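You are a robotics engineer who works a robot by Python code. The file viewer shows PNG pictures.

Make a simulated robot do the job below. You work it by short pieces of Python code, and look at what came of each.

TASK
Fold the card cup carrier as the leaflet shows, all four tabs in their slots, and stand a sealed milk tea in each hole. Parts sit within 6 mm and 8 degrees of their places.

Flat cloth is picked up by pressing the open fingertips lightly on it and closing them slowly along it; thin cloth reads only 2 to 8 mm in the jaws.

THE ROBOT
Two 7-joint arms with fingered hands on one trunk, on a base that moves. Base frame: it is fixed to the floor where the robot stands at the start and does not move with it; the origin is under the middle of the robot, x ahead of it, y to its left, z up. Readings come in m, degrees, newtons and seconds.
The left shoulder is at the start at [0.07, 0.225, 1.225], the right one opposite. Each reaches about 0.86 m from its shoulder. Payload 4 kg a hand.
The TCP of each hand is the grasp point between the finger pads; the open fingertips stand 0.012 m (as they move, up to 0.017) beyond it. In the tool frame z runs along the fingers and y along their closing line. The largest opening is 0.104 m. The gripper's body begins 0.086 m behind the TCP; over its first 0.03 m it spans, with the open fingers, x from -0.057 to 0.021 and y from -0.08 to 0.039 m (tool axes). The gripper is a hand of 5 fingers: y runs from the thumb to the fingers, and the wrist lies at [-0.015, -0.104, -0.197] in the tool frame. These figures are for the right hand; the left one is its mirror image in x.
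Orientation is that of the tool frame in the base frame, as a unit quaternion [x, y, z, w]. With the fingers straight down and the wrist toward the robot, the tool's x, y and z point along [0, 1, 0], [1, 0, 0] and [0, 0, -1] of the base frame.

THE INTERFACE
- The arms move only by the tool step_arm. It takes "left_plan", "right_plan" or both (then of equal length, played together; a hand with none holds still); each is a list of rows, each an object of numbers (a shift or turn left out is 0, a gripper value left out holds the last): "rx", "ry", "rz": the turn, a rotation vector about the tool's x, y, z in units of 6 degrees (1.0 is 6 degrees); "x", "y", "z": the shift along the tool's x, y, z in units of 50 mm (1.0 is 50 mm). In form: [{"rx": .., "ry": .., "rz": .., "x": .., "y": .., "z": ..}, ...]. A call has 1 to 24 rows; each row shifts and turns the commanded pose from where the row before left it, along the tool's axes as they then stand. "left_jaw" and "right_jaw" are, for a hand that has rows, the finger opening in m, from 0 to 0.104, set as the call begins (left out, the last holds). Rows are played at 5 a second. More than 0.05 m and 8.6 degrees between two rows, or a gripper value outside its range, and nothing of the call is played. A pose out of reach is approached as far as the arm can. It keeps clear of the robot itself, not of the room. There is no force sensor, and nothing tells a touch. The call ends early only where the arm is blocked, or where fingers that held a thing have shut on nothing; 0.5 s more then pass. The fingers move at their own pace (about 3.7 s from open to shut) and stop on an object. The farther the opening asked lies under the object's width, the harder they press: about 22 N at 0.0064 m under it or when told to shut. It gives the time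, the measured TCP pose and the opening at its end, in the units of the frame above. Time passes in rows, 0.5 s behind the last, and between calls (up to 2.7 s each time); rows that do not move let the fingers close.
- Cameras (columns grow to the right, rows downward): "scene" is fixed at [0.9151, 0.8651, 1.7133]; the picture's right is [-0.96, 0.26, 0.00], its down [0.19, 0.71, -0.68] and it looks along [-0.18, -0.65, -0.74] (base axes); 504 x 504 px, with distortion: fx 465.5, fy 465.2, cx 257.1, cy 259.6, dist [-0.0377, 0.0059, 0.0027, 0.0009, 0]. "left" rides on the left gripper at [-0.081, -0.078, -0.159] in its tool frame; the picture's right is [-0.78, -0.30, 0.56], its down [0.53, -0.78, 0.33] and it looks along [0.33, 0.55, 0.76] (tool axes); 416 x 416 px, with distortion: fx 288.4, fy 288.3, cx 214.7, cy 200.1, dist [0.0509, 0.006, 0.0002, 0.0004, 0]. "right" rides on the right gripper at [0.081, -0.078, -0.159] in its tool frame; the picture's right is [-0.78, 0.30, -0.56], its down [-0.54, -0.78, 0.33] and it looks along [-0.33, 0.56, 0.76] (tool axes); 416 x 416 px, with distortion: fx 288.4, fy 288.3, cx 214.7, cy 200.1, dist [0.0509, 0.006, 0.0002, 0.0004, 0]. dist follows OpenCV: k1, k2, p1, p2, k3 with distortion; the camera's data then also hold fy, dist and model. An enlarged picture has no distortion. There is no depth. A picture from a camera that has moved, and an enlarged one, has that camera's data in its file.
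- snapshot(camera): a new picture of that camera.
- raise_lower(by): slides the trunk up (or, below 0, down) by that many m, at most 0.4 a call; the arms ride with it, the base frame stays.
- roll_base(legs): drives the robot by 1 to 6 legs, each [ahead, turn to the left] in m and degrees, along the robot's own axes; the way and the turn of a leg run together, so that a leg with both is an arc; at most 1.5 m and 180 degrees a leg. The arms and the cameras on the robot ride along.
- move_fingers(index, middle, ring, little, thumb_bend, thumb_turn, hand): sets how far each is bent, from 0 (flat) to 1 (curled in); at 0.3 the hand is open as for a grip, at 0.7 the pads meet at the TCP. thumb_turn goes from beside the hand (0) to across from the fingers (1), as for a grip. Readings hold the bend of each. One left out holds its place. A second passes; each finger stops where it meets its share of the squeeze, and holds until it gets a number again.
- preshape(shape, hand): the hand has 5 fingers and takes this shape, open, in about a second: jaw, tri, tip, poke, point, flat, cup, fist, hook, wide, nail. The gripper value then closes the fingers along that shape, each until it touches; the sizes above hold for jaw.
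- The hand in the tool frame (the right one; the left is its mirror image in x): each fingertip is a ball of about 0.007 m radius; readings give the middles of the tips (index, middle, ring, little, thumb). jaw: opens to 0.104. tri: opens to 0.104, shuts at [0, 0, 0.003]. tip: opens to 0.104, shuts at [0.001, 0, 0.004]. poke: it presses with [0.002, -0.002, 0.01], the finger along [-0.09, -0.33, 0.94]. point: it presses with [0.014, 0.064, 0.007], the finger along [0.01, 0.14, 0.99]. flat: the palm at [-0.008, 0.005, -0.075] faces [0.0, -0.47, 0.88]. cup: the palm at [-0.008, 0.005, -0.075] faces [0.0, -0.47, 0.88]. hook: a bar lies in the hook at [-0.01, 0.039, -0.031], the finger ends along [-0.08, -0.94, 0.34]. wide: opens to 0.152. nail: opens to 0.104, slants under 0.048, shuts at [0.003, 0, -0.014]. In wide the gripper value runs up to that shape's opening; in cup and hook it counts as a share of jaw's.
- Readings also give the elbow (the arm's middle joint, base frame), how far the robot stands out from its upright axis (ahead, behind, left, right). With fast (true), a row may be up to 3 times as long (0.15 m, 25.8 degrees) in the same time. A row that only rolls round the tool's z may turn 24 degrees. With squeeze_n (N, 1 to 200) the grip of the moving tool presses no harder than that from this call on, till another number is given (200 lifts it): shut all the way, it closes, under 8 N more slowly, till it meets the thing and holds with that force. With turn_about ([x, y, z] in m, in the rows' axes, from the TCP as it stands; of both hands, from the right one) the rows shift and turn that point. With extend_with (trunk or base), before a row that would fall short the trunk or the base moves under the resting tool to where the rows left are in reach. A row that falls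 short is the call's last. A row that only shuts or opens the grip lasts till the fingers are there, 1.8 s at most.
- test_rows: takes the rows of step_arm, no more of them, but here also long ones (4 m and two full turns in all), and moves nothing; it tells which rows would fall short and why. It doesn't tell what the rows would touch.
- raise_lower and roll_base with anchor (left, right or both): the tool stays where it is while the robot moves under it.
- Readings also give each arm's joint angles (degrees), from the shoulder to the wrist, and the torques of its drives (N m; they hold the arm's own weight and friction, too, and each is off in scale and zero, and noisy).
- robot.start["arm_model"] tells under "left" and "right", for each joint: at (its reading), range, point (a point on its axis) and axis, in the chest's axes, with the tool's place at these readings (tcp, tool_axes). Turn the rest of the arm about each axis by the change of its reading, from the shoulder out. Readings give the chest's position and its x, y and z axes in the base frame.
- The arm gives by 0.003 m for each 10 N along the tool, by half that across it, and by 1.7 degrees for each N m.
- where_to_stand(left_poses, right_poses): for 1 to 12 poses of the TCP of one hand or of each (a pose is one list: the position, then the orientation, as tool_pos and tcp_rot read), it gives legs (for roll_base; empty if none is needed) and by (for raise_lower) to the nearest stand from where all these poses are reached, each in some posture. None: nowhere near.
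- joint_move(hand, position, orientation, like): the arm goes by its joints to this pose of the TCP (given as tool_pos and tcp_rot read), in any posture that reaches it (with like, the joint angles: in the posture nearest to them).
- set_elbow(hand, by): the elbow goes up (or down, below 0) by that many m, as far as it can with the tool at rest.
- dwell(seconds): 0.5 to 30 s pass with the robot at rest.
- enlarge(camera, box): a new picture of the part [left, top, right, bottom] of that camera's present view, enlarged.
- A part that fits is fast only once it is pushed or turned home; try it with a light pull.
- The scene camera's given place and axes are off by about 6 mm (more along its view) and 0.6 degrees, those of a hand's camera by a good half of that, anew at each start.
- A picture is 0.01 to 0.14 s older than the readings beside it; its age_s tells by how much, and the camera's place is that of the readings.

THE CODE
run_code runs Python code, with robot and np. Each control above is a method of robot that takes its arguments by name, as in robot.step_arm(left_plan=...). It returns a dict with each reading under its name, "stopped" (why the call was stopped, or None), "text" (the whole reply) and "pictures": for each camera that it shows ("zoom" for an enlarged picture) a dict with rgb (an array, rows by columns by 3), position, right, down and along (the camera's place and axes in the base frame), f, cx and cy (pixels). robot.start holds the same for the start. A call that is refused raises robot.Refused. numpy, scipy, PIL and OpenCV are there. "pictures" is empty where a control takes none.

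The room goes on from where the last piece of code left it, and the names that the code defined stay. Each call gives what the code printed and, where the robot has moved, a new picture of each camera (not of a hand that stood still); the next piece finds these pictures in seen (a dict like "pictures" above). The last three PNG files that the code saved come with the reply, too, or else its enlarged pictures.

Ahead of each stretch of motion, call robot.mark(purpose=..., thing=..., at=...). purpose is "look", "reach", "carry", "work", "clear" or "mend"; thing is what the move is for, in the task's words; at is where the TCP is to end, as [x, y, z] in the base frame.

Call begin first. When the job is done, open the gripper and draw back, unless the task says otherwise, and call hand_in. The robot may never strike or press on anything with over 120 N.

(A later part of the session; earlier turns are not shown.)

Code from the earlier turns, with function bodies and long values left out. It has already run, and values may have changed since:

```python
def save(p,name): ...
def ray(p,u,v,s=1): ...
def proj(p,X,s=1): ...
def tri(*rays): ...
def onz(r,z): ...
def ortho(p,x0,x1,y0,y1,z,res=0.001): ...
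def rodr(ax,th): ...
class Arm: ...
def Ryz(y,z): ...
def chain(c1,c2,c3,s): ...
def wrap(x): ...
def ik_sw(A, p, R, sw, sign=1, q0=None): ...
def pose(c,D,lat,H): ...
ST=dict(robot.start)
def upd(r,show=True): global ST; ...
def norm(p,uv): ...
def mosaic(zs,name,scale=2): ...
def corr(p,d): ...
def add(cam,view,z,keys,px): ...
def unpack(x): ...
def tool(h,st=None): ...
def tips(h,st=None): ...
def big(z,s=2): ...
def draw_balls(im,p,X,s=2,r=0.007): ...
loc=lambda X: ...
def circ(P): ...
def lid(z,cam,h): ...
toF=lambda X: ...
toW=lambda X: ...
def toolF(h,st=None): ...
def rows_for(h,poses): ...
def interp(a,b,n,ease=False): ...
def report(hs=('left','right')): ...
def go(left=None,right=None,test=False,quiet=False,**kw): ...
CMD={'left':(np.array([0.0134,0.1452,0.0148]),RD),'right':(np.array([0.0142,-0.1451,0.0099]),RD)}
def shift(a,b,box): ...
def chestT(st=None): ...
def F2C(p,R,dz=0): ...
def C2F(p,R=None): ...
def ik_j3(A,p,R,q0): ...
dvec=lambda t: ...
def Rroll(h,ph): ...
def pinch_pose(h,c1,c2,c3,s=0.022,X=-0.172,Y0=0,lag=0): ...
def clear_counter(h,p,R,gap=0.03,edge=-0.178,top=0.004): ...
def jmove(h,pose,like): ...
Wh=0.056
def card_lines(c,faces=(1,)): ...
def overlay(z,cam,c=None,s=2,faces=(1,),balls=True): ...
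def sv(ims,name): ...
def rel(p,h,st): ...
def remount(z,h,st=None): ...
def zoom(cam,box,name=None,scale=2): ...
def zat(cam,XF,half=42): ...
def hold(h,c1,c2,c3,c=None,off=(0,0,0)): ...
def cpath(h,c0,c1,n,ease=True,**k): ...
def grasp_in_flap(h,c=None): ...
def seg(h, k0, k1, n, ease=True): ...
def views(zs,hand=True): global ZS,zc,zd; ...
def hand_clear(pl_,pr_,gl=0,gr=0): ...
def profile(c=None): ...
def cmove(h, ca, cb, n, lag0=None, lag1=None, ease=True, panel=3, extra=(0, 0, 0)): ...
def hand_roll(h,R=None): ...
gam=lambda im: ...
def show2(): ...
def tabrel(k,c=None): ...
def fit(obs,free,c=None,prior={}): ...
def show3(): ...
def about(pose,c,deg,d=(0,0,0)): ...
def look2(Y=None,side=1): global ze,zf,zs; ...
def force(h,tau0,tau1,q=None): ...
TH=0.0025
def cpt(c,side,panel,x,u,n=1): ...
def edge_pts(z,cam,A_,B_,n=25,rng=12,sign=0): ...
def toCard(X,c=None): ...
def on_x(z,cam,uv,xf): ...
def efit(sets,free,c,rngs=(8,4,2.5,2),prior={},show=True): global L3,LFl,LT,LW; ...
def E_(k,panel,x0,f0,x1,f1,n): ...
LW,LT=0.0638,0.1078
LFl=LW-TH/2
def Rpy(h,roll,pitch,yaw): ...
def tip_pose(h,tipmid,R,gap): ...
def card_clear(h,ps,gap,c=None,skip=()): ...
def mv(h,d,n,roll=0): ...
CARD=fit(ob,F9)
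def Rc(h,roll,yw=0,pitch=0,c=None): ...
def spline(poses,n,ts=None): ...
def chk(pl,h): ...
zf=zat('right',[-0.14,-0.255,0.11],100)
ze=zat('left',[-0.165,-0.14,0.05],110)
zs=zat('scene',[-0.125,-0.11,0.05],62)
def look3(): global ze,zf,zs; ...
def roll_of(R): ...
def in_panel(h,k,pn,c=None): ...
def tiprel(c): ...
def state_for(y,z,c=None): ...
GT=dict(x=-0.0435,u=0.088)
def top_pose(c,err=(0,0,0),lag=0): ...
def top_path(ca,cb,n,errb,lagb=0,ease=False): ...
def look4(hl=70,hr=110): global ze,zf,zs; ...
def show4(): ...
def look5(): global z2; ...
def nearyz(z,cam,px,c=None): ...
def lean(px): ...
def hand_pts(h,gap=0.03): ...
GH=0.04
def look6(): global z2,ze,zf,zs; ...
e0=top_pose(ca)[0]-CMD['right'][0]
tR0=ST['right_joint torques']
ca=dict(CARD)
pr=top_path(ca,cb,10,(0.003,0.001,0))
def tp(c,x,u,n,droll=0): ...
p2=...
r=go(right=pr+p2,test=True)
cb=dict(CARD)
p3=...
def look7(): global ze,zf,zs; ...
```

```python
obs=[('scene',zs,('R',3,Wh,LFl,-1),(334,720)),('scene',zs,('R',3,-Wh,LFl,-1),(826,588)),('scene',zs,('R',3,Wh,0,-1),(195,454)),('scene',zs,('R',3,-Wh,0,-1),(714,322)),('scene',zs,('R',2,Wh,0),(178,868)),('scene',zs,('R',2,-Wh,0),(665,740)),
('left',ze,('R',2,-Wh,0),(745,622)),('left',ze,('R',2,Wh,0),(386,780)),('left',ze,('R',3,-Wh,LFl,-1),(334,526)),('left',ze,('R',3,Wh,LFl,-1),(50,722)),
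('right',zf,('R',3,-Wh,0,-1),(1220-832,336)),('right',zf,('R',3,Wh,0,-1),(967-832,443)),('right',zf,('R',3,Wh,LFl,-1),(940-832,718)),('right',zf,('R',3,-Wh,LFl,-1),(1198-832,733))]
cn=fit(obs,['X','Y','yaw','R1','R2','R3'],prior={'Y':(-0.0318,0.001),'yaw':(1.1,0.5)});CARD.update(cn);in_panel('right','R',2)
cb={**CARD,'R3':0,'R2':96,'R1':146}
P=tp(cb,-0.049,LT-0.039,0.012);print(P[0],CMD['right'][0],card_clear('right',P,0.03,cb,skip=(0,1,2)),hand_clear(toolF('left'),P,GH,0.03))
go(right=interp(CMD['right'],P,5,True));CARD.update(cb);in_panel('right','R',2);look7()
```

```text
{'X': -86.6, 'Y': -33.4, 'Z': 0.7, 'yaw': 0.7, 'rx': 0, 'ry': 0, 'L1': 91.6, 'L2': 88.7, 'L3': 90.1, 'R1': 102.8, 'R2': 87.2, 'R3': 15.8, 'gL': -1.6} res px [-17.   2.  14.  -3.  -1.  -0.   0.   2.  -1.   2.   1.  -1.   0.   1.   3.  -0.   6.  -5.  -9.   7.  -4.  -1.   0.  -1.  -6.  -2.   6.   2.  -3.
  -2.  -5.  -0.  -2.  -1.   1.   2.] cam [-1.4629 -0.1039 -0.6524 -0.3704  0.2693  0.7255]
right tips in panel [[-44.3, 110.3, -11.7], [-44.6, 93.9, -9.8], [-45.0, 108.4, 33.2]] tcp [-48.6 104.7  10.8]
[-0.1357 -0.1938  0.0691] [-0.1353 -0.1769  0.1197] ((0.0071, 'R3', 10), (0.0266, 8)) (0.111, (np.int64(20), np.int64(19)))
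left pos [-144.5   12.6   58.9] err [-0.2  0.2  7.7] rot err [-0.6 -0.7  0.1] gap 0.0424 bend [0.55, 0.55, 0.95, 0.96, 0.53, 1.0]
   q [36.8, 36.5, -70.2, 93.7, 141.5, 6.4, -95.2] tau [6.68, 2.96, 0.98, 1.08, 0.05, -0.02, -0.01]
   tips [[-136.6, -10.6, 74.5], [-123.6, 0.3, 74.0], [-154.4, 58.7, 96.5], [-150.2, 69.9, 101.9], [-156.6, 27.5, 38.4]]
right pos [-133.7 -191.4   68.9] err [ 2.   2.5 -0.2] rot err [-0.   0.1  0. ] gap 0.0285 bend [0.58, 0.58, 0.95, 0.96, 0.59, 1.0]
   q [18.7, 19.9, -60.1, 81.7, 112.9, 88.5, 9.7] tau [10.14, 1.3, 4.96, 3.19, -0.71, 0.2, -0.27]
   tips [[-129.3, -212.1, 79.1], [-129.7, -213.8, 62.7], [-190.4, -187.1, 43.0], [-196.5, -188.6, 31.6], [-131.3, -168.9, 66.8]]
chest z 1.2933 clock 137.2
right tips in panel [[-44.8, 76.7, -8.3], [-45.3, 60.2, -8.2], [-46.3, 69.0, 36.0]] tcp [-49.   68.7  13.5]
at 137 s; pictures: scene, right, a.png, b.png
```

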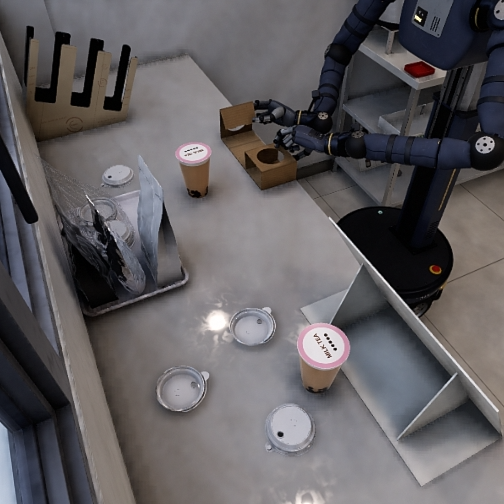

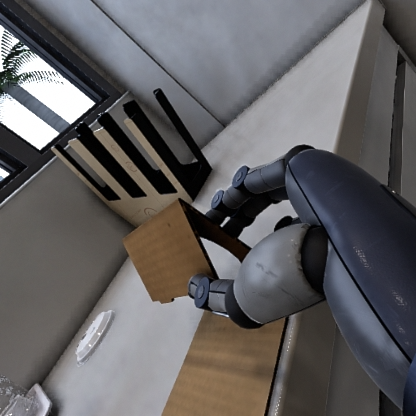

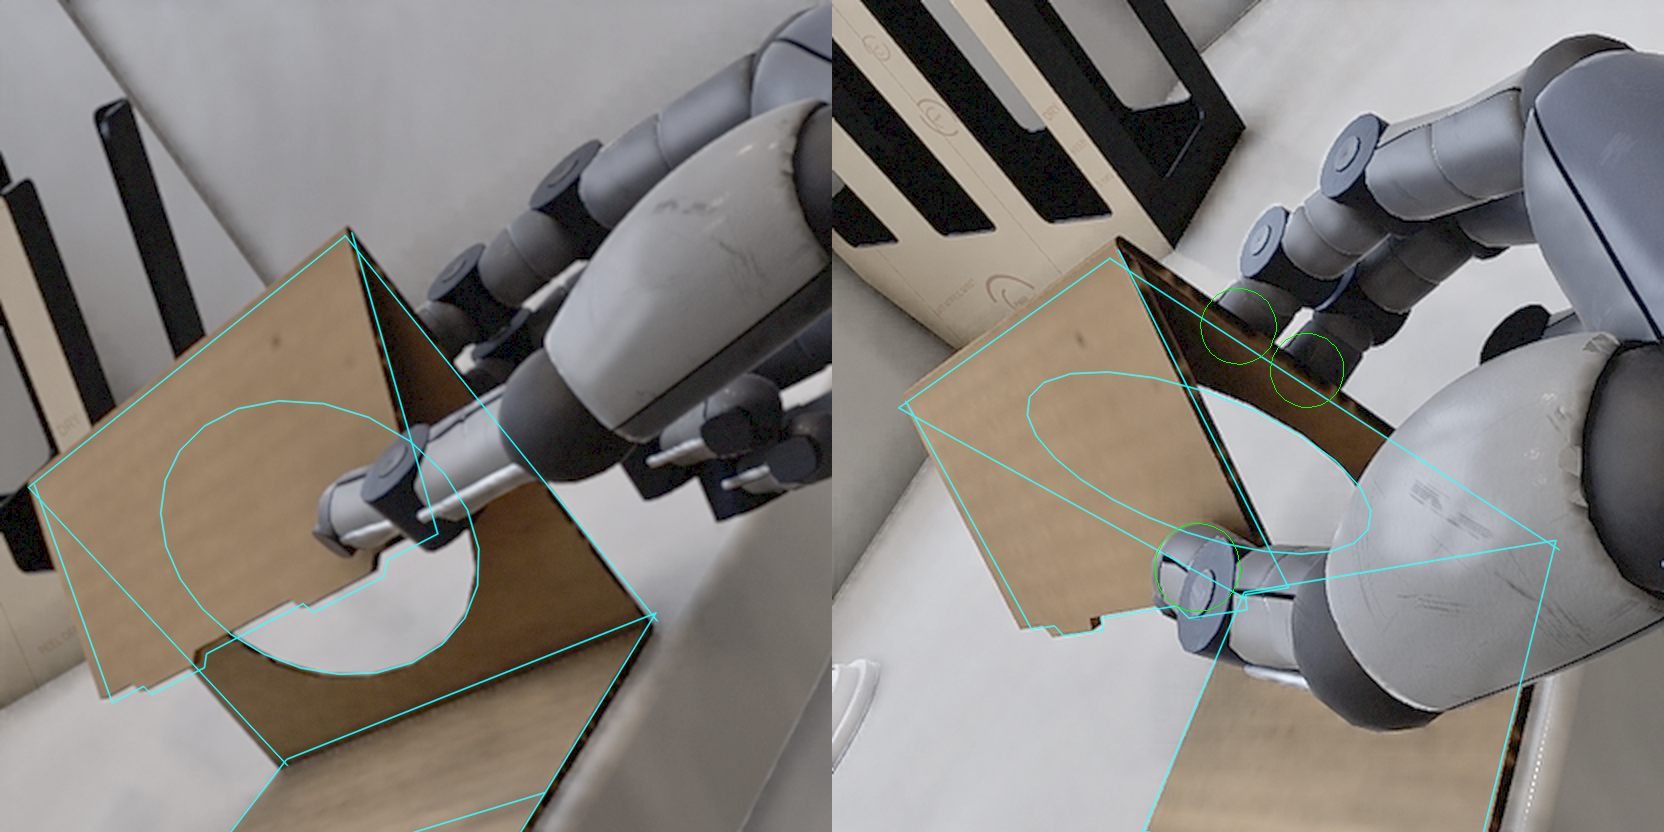

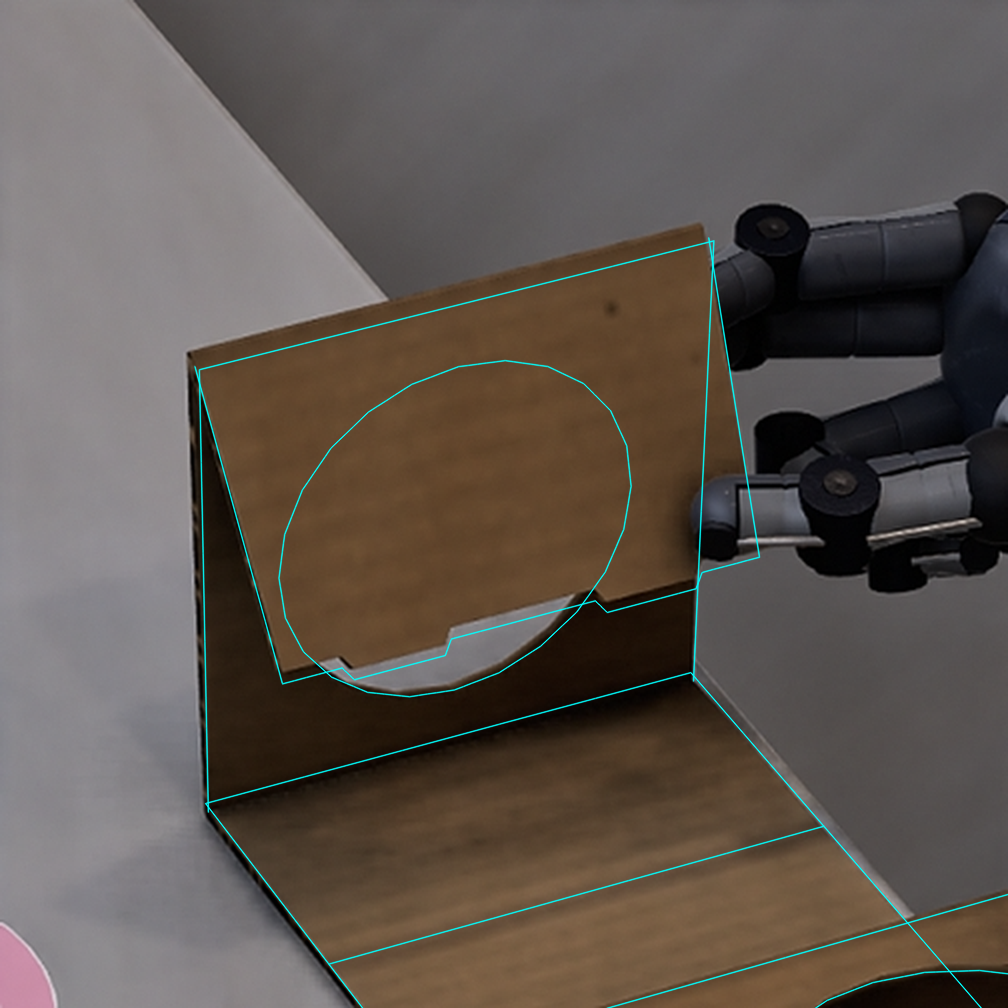

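```python
P=tp(cb,-0.049,LT-0.039,0.0045)
go(right=interp(CMD['right'],P,4)+[P],right_jaw=0.014,squeeze_n=8);CARD.update(R1=164,R3=5,R2=91);in_panel('right','R',2);look7()
```

```text
left pos [-146.5   11.5   60.2] err [-2.2 -1.   9. ] rot err [-0.5 -0.7  0.3] gap 0.0424 bend [0.55, 0.55, 0.95, 0.96, 0.53, 1.0]
   q [36.8, 36.5, -70.3, 93.7, 141.6, 6.4, -95.2] tau [6.71, 3.52, 1.74, 1.22, 0.01, 0.21, -0.06]
   tips [[-138.5, -11.7, 75.8], [-124.2, -0.9, 74.9], [-156.5, 57.5, 97.9], [-152.3, 68.6, 103.3], [-158.7, 26.3, 39.7]]
right pos [-134.5 -200.8   70.2] err [1.1 0.5 0.3] rot err [-0.   0.1  0. ] gap 0.0209 bend [0.64, 0.65, 1.0, 1.0, 0.62, 1.0]
   q [18.3, 20.9, -59.7, 82.5, 113.0, 88.1, 9.8] tau [10.6, 0.75, 4.38, 3.29, -0.94, 0.23, -0.21]
   tips [[-131.2, -215.7, 79.5], [-131.4, -216.4, 63.4], [-197.9, -197.4, 44.7], [-203.2, -198.5, 32.4], [-132.7, -186.5, 69.2]]
chest z 1.2933 clock 138.7
right tips in panel [[-46.7, 71.2, -11.5], [-47.0, 55.1, -10.6], [-47.9, 64.0, 18.6]] tcp [-49.9  63.5   4.3]
at 139 s; pictures: scene, right, a.png, b.png
```

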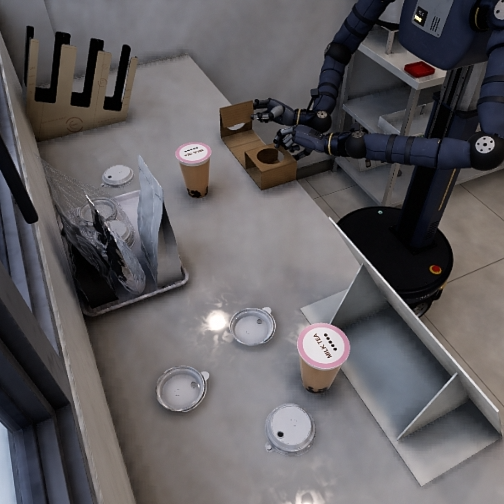

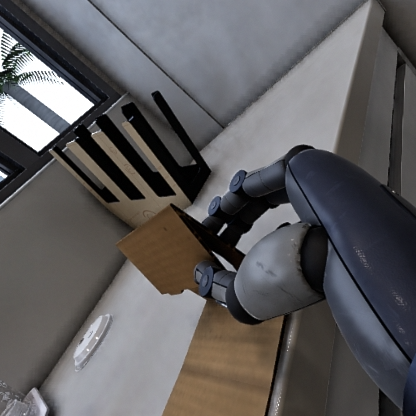

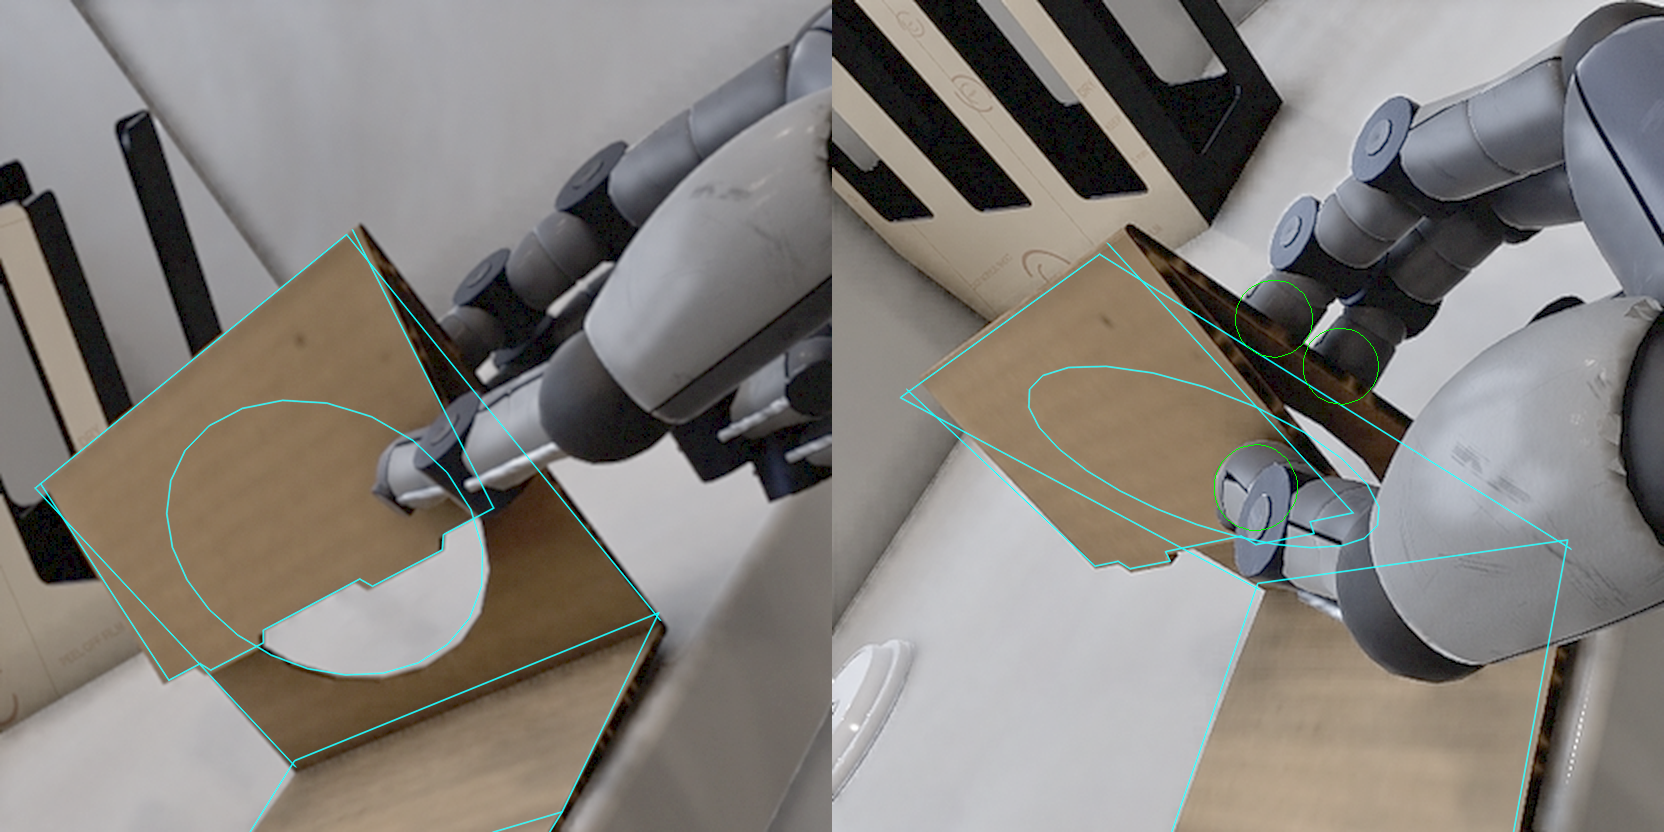

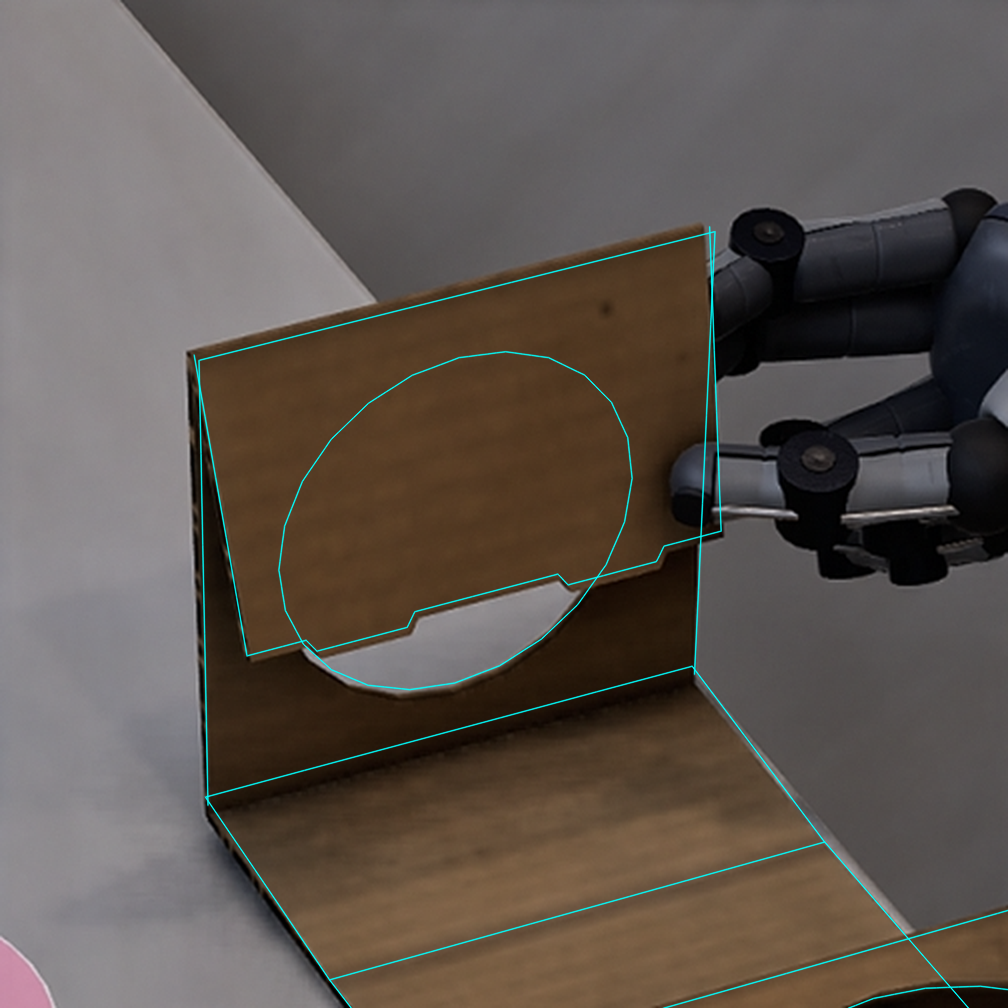

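```python
def wedge(z,cam,px):
    q=nearyz(z,cam,px);a=q[1]-q[0];b=q[3]-q[2];print(q.tolist(),'fold',180-np.degrees(np.arccos(a@b/np.linalg.norm(a)/np.linalg.norm(b))))
z4=zat('right',cpt(CARD,'R',2,-0.056,LT-0.025,2),50);sv([gam(gam(big(z4)))],'a.png')
wedge(zf,'right',[(1131-832,225),(1414-832,420),(1126-832,228),(1316-832,471)])
```

```text
[[0.0, 0.0], [-4.32, -62.96], [1.03, 0.43], [15.59, -48.76]] fold 159.5863060267971
at 139 s; pictures: a.png
```

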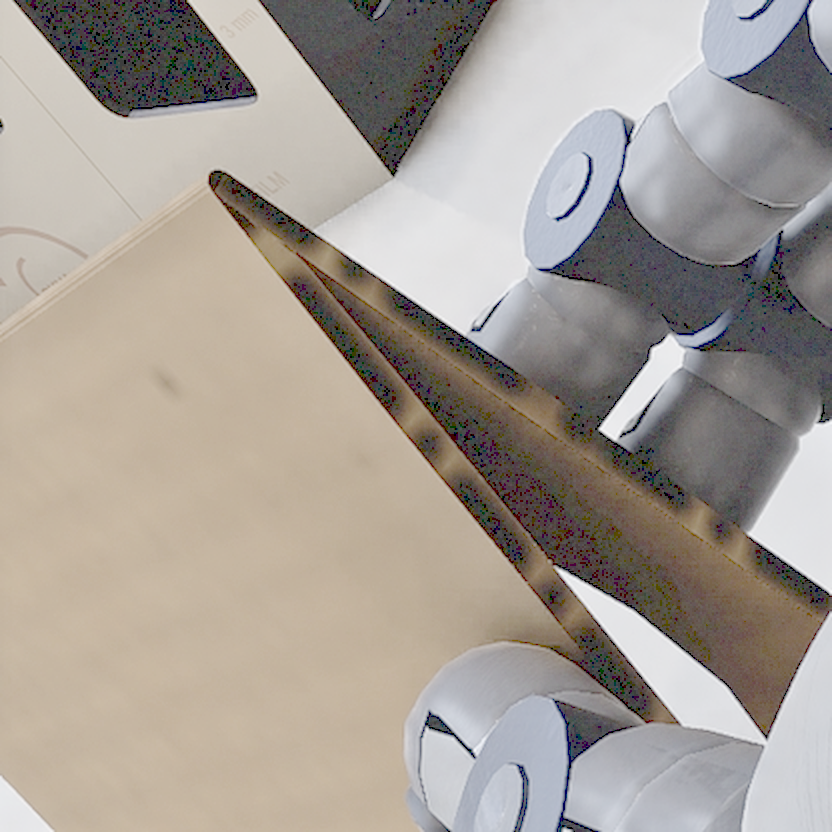

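```python
wedge(z4,'right',[(228,172),(830,597),(208,185),(640,715)])
go(right=[CMD['right']]*2,right_jaw=0.0105,squeeze_n=8);in_panel('right','R',2)
z4=zat('right',cpt(CARD,'R',2,-0.056,LT-0.025,2),50);sv([gam(gam(big(z4)))],'a.png')
```

```text
[[0.0, 0.0], [-3.47, -61.67], [1.96, 0.74], [15.59, -49.68]] fold 161.65236540049526
left pos [-146.4   11.8   60.2] err [-2.  -0.7  9. ] rot err [-0.6 -0.7  0.1] gap 0.0405 bend [0.54, 0.55, 0.95, 0.96, 0.53, 1.0]
   q [36.8, 36.5, -70.2, 93.7, 141.6, 6.4, -95.2] tau [6.67, 3.56, 1.49, 1.44, 0.03, 0.06, -0.05]
   tips [[-138.3, -12.0, 74.8], [-124.1, -0.7, 74.9], [-156.3, 57.8, 97.8], [-152.1, 69.0, 103.2], [-158.5, 26.6, 39.7]]
right pos [-134.5 -200.8   70.1] err [1.1 0.5 0.2] rot err [-0.   0.1  0. ] gap 0.016 bend [0.67, 0.67, 1.0, 1.0, 0.64, 1.0]
   q [18.3, 20.9, -59.7, 82.4, 113.0, 88.1, 9.8] tau [11.4, 0.53, 4.34, 3.2, -0.95, 0.11, -0.17]
   tips [[-131.1, -212.5, 80.8], [-131.4, -213.7, 61.9], [-199.4, -199.3, 44.7], [-204.1, -198.6, 32.6], [-133.2, -189.1, 68.4]]
chest z 1.2933 clock 139.6
right tips in panel [[-46.6, 72.8, -8.4], [-47.0, 53.9, -7.6], [-48.5, 63.0, 16.2]] tcp [-49.9  63.4   4.4]
at 140 s; pictures: scene, right, a.png
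```

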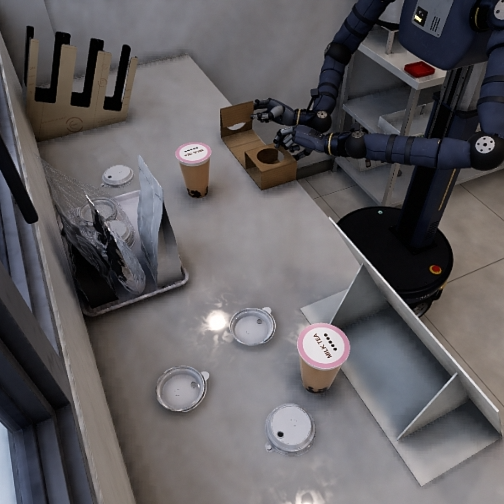

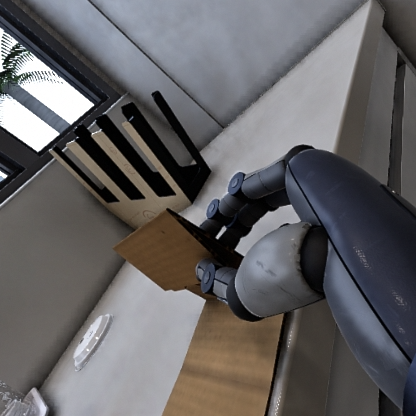

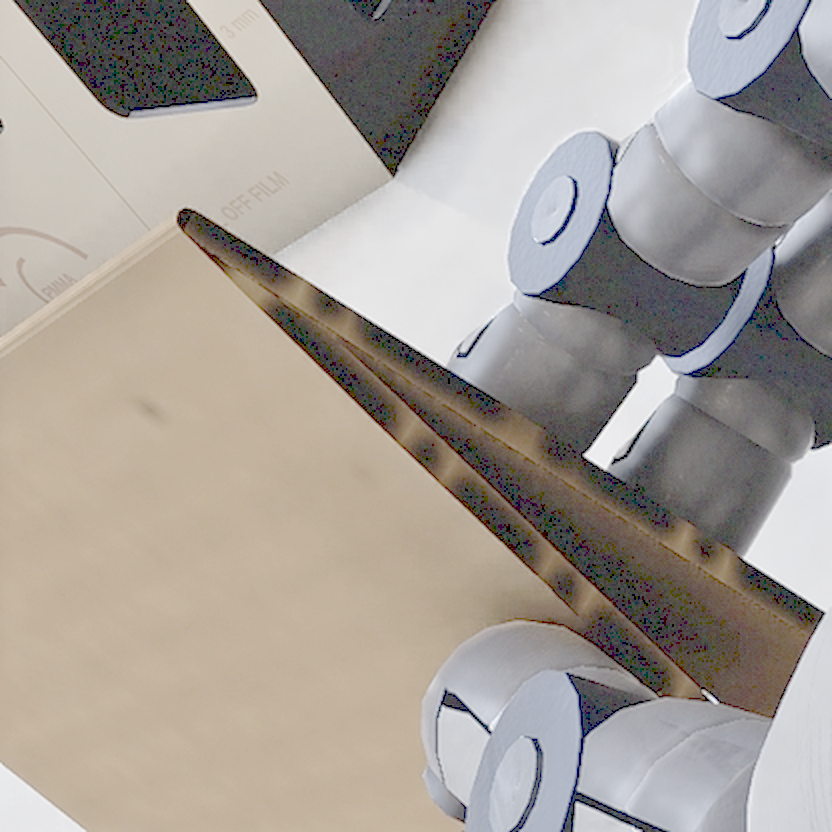

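```python
wedge(z4,'right',[(196,210),(824,614),(178,226),(660,694)])
cb={**CARD,'R3':36,'R2':60.5,'R1':89}
p4=spline([CMD['right'],tp(cb,-0.049,LT-0.040,0.007),tp(cb,-0.051,LT-0.002,0.008),tp(cb,-0.066,LT+0.005,0.008),tp(cb,-0.077,LT-0.004,0.005),tp(cb,-0.076,LT-0.021,0.0)],13,[0,4,7.5,9.3,10.8,13])
chk(p4,'right')
robot.mark(purpose='reach',thing='right hole panel of the card cup carrier',at=toW(p4[-1][0]).tolist())
go(right=p4,right_jaw=0.022,squeeze_n=22);CARD.update(cb);in_panel('right','R',2);look3()
```

```text
[[0.0, 0.0], [-6.09, -62.2], [1.99, 0.48], [8.85, -51.06]] fold 166.8264597385095
right max step mm 0.0125 deg 0.2
left pos [-145.2   11.5   59.4] err [-0.9 -0.9  8.2] rot err [-0.6 -0.7  0.1] gap 0.0423 bend [0.55, 0.55, 0.95, 0.96, 0.53, 1.0]
   q [36.7, 36.5, -70.2, 93.7, 141.5, 6.4, -95.2] tau [6.62, 3.34, 1.53, 1.37, 0.02, 0.09, -0.06]
   tips [[-135.1, -12.2, 72.5], [-124.6, -0.8, 74.2], [-155.1, 57.6, 97.0], [-150.9, 68.8, 102.4], [-157.3, 26.4, 38.9]]
right pos [-159.  -190.4  125.6] err [ 3.7  0.9 -0.1] rot err [-0.1 -0.3  0.2] gap 0.0222 bend [0.62, 0.62, 0.95, 0.97, 0.61, 1.0]
   q [16.8, 24.2, -59.6, 96.8, 112.8, 92.8, -0.3] tau [10.18, 0.88, 5.28, 3.57, -1.11, -0.02, -0.1]
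   tips [[-155.0, -208.2, 136.4], [-154.7, -208.9, 120.3], [-215.2, -187.4, 99.2], [-222.2, -187.2, 88.8], [-156.8, -172.2, 123.7]]
chest z 1.2936 clock 142.7
right tips in panel [[-70.5, 95.4, -19.1], [-70.2, 79.3, -17.9], [-71.8, 86.8, 18.1]] tcp [-74.3  86.7  -0.1]
at 143 s; pictures: scene, right, a.png, b.png
```

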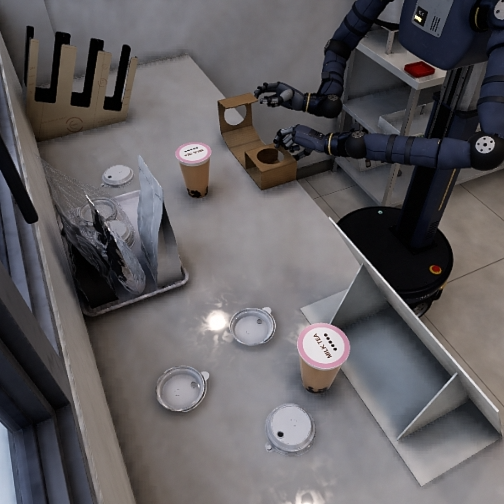

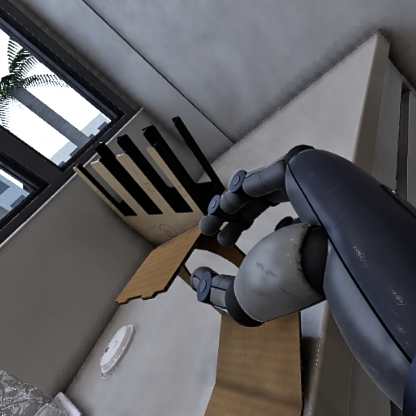

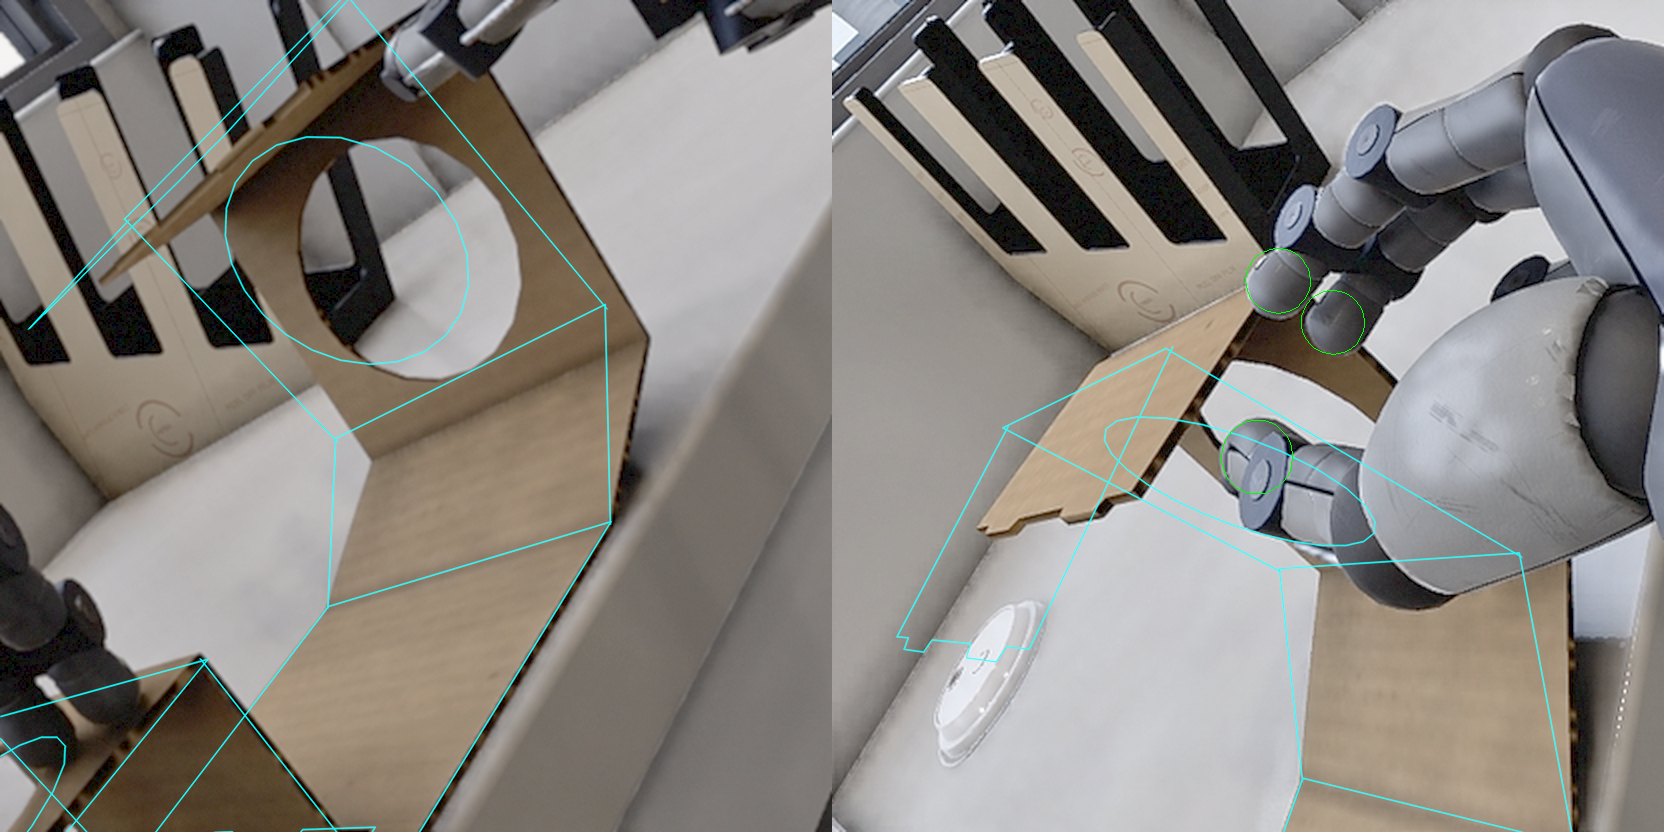

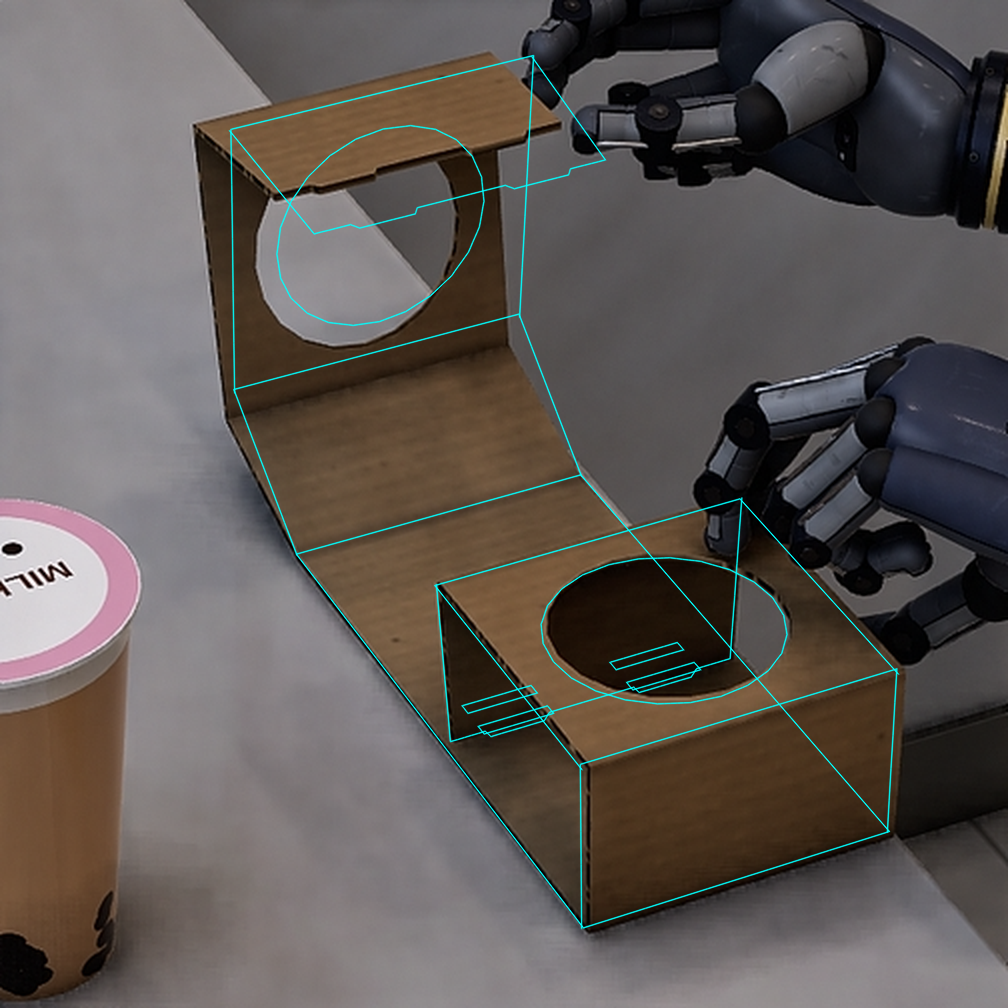

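```python
obs=[('scene',zs,('R',3,Wh,LFl,-1),(278,196)),('scene',zs,('R',3,-Wh,LFl,-1),(561,123)),('scene',zs,('R',3,Wh,0,-1),(195,125)),('scene',zs,('R',3,-Wh,0,-1),(490,52)),('scene',zs,('R',2,Wh,0),(229,417)),('scene',zs,('R',2,-Wh,0),(508,343)),
('scene',zs,('R',1,Wh,0),(298,557)),('scene',zs,('L',1,Wh,0,-1),(589,932)),('scene',zs,('L',1,-Wh,LW,-1),(905,669)),('scene',zs,('L',1,Wh,LW,-1),(589,764)),
('left',ze,('R',2,-Wh,0),(646,337)),('left',ze,('R',2,Wh,0),(372,461)),('left',ze,('R',1,Wh,0),(328,606)),('left',ze,('R',3,Wh,LFl,0),(100,281)),
('right',zf,('R',3,Wh,0,-1),(1105-832,359)),('right',zf,('R',3,Wh,LFl,-1),(977-832,527)),('right',zf,('R',3,-Wh,LFl,1),(1141-832,496)),('right',zf,('R',2,Wh,0),(1319-832,572)),('right',zf,('R',1,Wh,0),(1301-832,779))]
cn=fit(obs,['X','Y','yaw','R1','R2','R3']);CARD.update(cn);in_panel('right','R',2)
z4=zat('right',cpt(CARD,'R',2,-0.056,LT-0.02,14),70);sv([gam(big(z4)),gam(overlay(z4,'right'))],'a.png')
```

```text
{'X': -87.6, 'Y': -33.3, 'Z': 0.7, 'yaw': 0.9, 'rx': 0, 'ry': 0, 'L1': 91.6, 'L2': 88.7, 'L3': 90.1, 'R1': 92.3, 'R2': 63.7, 'R3': 19.4, 'gL': -1.6} res px [-11.  -1.   9.  -4.  -1.  -3.   0.  -2.  -0.   3.   2.   1.   0.  -2.   0.  -0.  -1.   2.  -1.   4.   4.  -2.   2.  -1.  -1.  -0.  -4.   5.  -7.
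   3.  -3.   0.   6.  -2.   3.   0.  -1.   1.  -1.   1.  -2.  -2.  -0.  -2.] cam [-0.4319  0.2734 -0.5114 -0.5416 -0.0903 -0.599 ]
right tips in panel [[-70.1, 112.4, 14.1], [-69.9, 96.5, 11.5], [-71.3, 95.4, 48.3]] tcp [-73.9  99.5  30.5]
at 143 s; pictures: a.png
```

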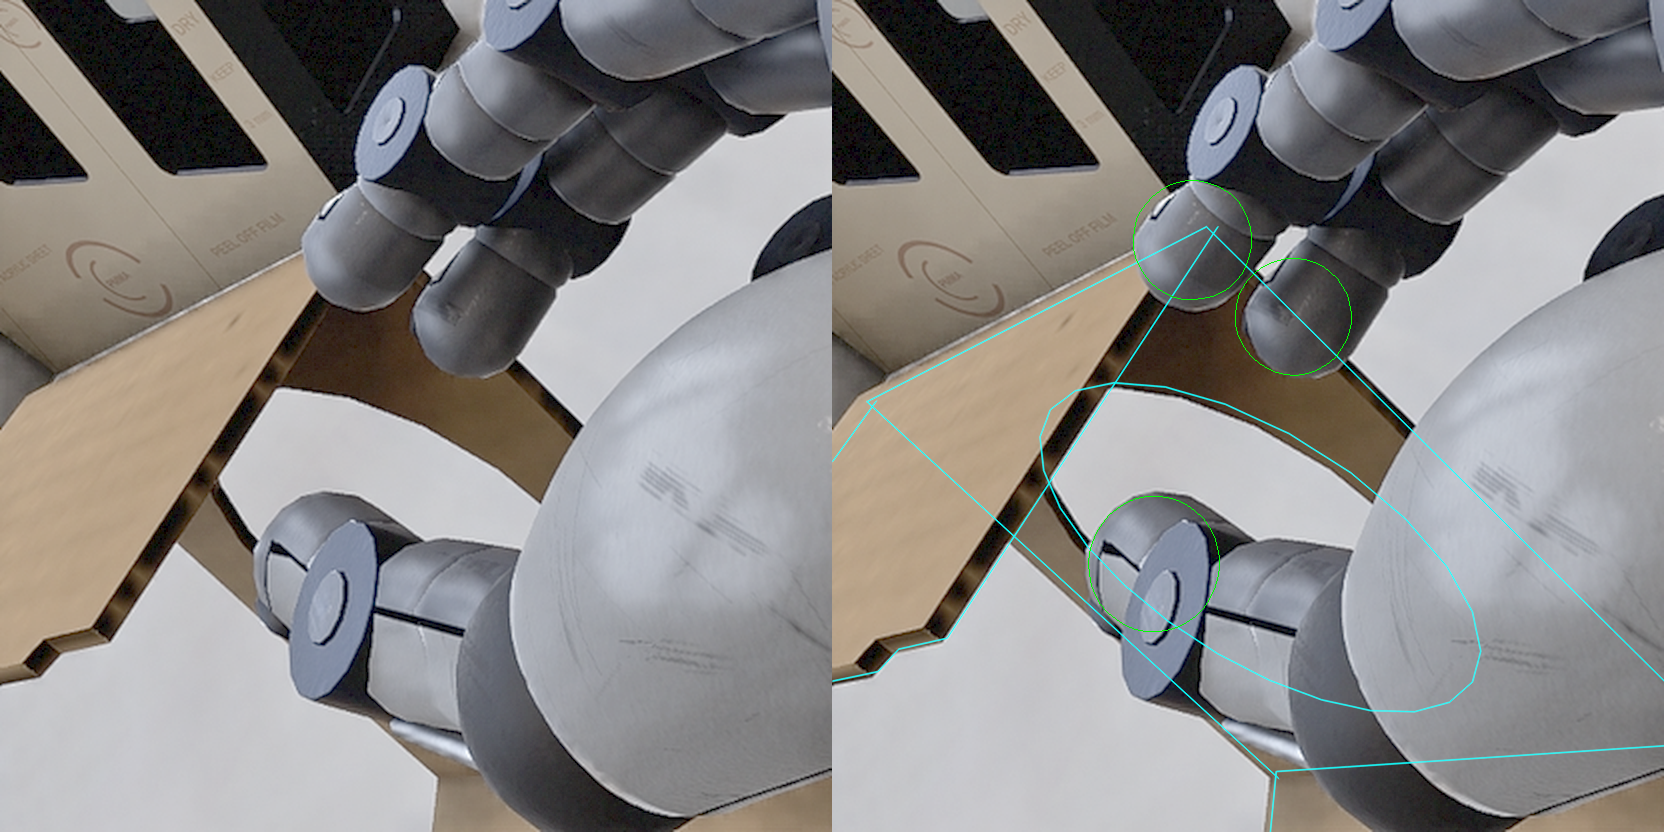

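```python
CARD.update(Y=-0.0327);c0=dict(CARD)
p5=spline([CMD['right'],tp(c0,-0.074,LT-0.0205,0.004,1.5),tp(c0,-0.062,LT-0.021,0.0),tp(c0,-0.045,LT-0.021,0.0)],7,[0,3.2,5,7]);chk(p5,'right')
print([card_clear('right',b,0.018,c0)[0] for b in p5])
robot.mark(purpose='reach',thing='right hole panel of the card cup carrier',at=toW(p5[-1][0]).tolist())
go(right=p5,right_jaw=0.018,quiet=True);go(right=[CMD['right']],right_jaw=0.0,squeeze_n=22,quiet=True);in_panel('right','R',2)
GT.update(u=LT-0.021,x=-0.0445);CARD['R1']=91.5;c0=dict(CARD)
ks=[c0,{**c0,'R3':50,'R2':72},state_for(-10,66),state_for(-7.5,35),state_for(-7,14)]
print([(round(k['R3'],1),round(k['R2'],1)) for k in ks])
from scipy.interpolate import PchipInterpolator
Pk=PchipInterpolator([0,5.5,10,12.5,15],[[k['R3'],k['R2']] for k in ks]);pr=[]
for i in range(1,16):
    a,b=Pk(i);s={**c0,'R3':a,'R2':b};GT['u']=LT-0.021+0.002*i/15;pr.append(top_pose(s,(0.002,0.001,0)));print(tiprel(s).round(),hand_clear(toolF('left'),pr[-1],GH,0)[0],card_clear('left',toolF('left'),GH,{**s,'gL':None,'L3':0,'L2':0,'L1':0})[0])
chk(pr,'right');cb=s
print(hand_clear(toolF('left'),top_pose(state_for(-6.5,0)),GH,0))
```

```text
right max step mm 0.0124 deg 5.1
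[(0.0096, 'R2', 1), (0.01, 'R2', 0), (0.012, 'R2', 0), (0.0114, 'R2', 0), (0.0076, 'R2', 2), (0.0067, 'R2', 2), (0.0068, 'R2', 2)]
right tips in panel [[-39.9, 95.4, -5.7], [-41.2, 82.9, -5.9], [-42.0, 88.3, 5.7]] tcp [-44.1  88.2  -1.8]
[(19.4, 63.7), (50, 72), (71.4, 75.0), (76.7, 84.8), (84.0, 88.4)]
[-105.  134.] 0.103 (0.0298, 'L0', 2)
[-89. 130.] 0.094 (0.0298, 'L0', 2)
[-74. 124.] 0.087 (0.0298, 'L0', 2)
[-61. 117.] 0.082 (0.0298, 'L0', 2)
[-49. 109.] 0.073 (0.0298, 'L0', 2)
[-39. 101.] 0.056 (0.0298, 'L0', 2)
[-29.  93.] 0.041 (0.0298, 'L0', 2)
[-21.  83.] 0.03 (0.0298, 'L0', 2)
[-14.  74.] 0.024 (0.028, 'R3', 0)
[-10.  66.] 0.024 (0.0235, 'R3', 0)
[-8. 54.] 0.03 (0.0247, 'R3', 0)
[-8. 40.] 0.043 (0.0284, 'R3', 0)
[-7. 30.] 0.04 (0.0288, 'R3', 0)
[-7. 22.] 0.033 (0.0274, 'R3', 0)
[-7. 14.] 0.026 (0.0246, 'R3', 0)
right max step mm 0.0159 deg 7.8
(0.014, (np.int64(3), np.int64(3)))
at 146 s; pictures: scene, right
```

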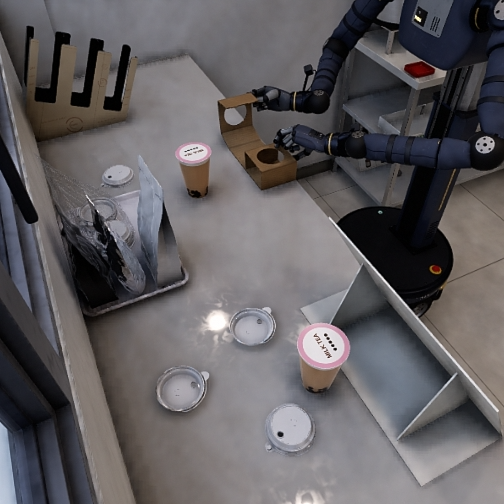

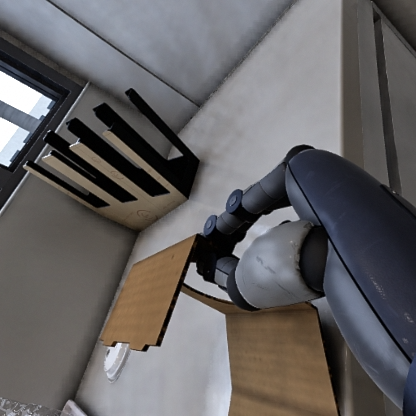

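```python
robot.mark(purpose='work',thing='right wall and tabs of the card cup carrier (fold over to the slots)',at=toW(pr[-1][0]).tolist())
go(right=pr);CARD.update(cb);in_panel('right','R',2);in_panel('left','L',2);look6()
```

```text
left pos [-145.3   11.4   59.5] err [-1.  -1.1  8.3] rot err [-0.7 -0.7  0.3] gap 0.0403 bend [0.54, 0.55, 0.95, 0.96, 0.53, 1.0]
   q [36.8, 36.6, -70.2, 93.8, 141.6, 6.4, -95.2] tau [6.54, 3.52, 1.42, 1.22, 0.0, 0.15, -0.05]
   tips [[-137.6, -11.8, 73.5], [-123.9, -0.2, 75.1], [-155.3, 57.5, 97.0], [-151.2, 68.7, 102.4], [-157.5, 26.1, 38.9]]
right pos [-131.2  -66.1   75.9] err [ 2.4  1.  -1.3] rot err [0.2 0.  0.4] gap 0.0001 bend [0.7, 0.71, 1.0, 1.0, 0.69, 1.0]
   q [29.6, 13.4, -82.3, 59.9, 83.6, 90.9, -39.0] tau [12.01, -1.05, 4.07, 3.14, -0.76, 0.56, -0.09]
   tips [[-127.1, -59.4, 80.7], [-128.1, -71.9, 79.2], [-197.4, -91.9, 68.7], [-201.5, -103.5, 65.7], [-129.1, -65.0, 68.5]]
chest z 1.2931 clock 149.7
right tips in panel [[-39.9, 95.9, -2.7], [-41.1, 83.4, -2.8], [-42.0, 88.8, 8.8]] tcp [-44.1  88.7   1.3]
left tips in panel [[-49.7, 90.7, -7.8], [-35.8, 79.3, -9.4], [-68.9, 52.4, 26.8]] tcp [-57.   67.4   6.2]
at 150 s; pictures: scene, right, c.png, a.png, b.png
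```

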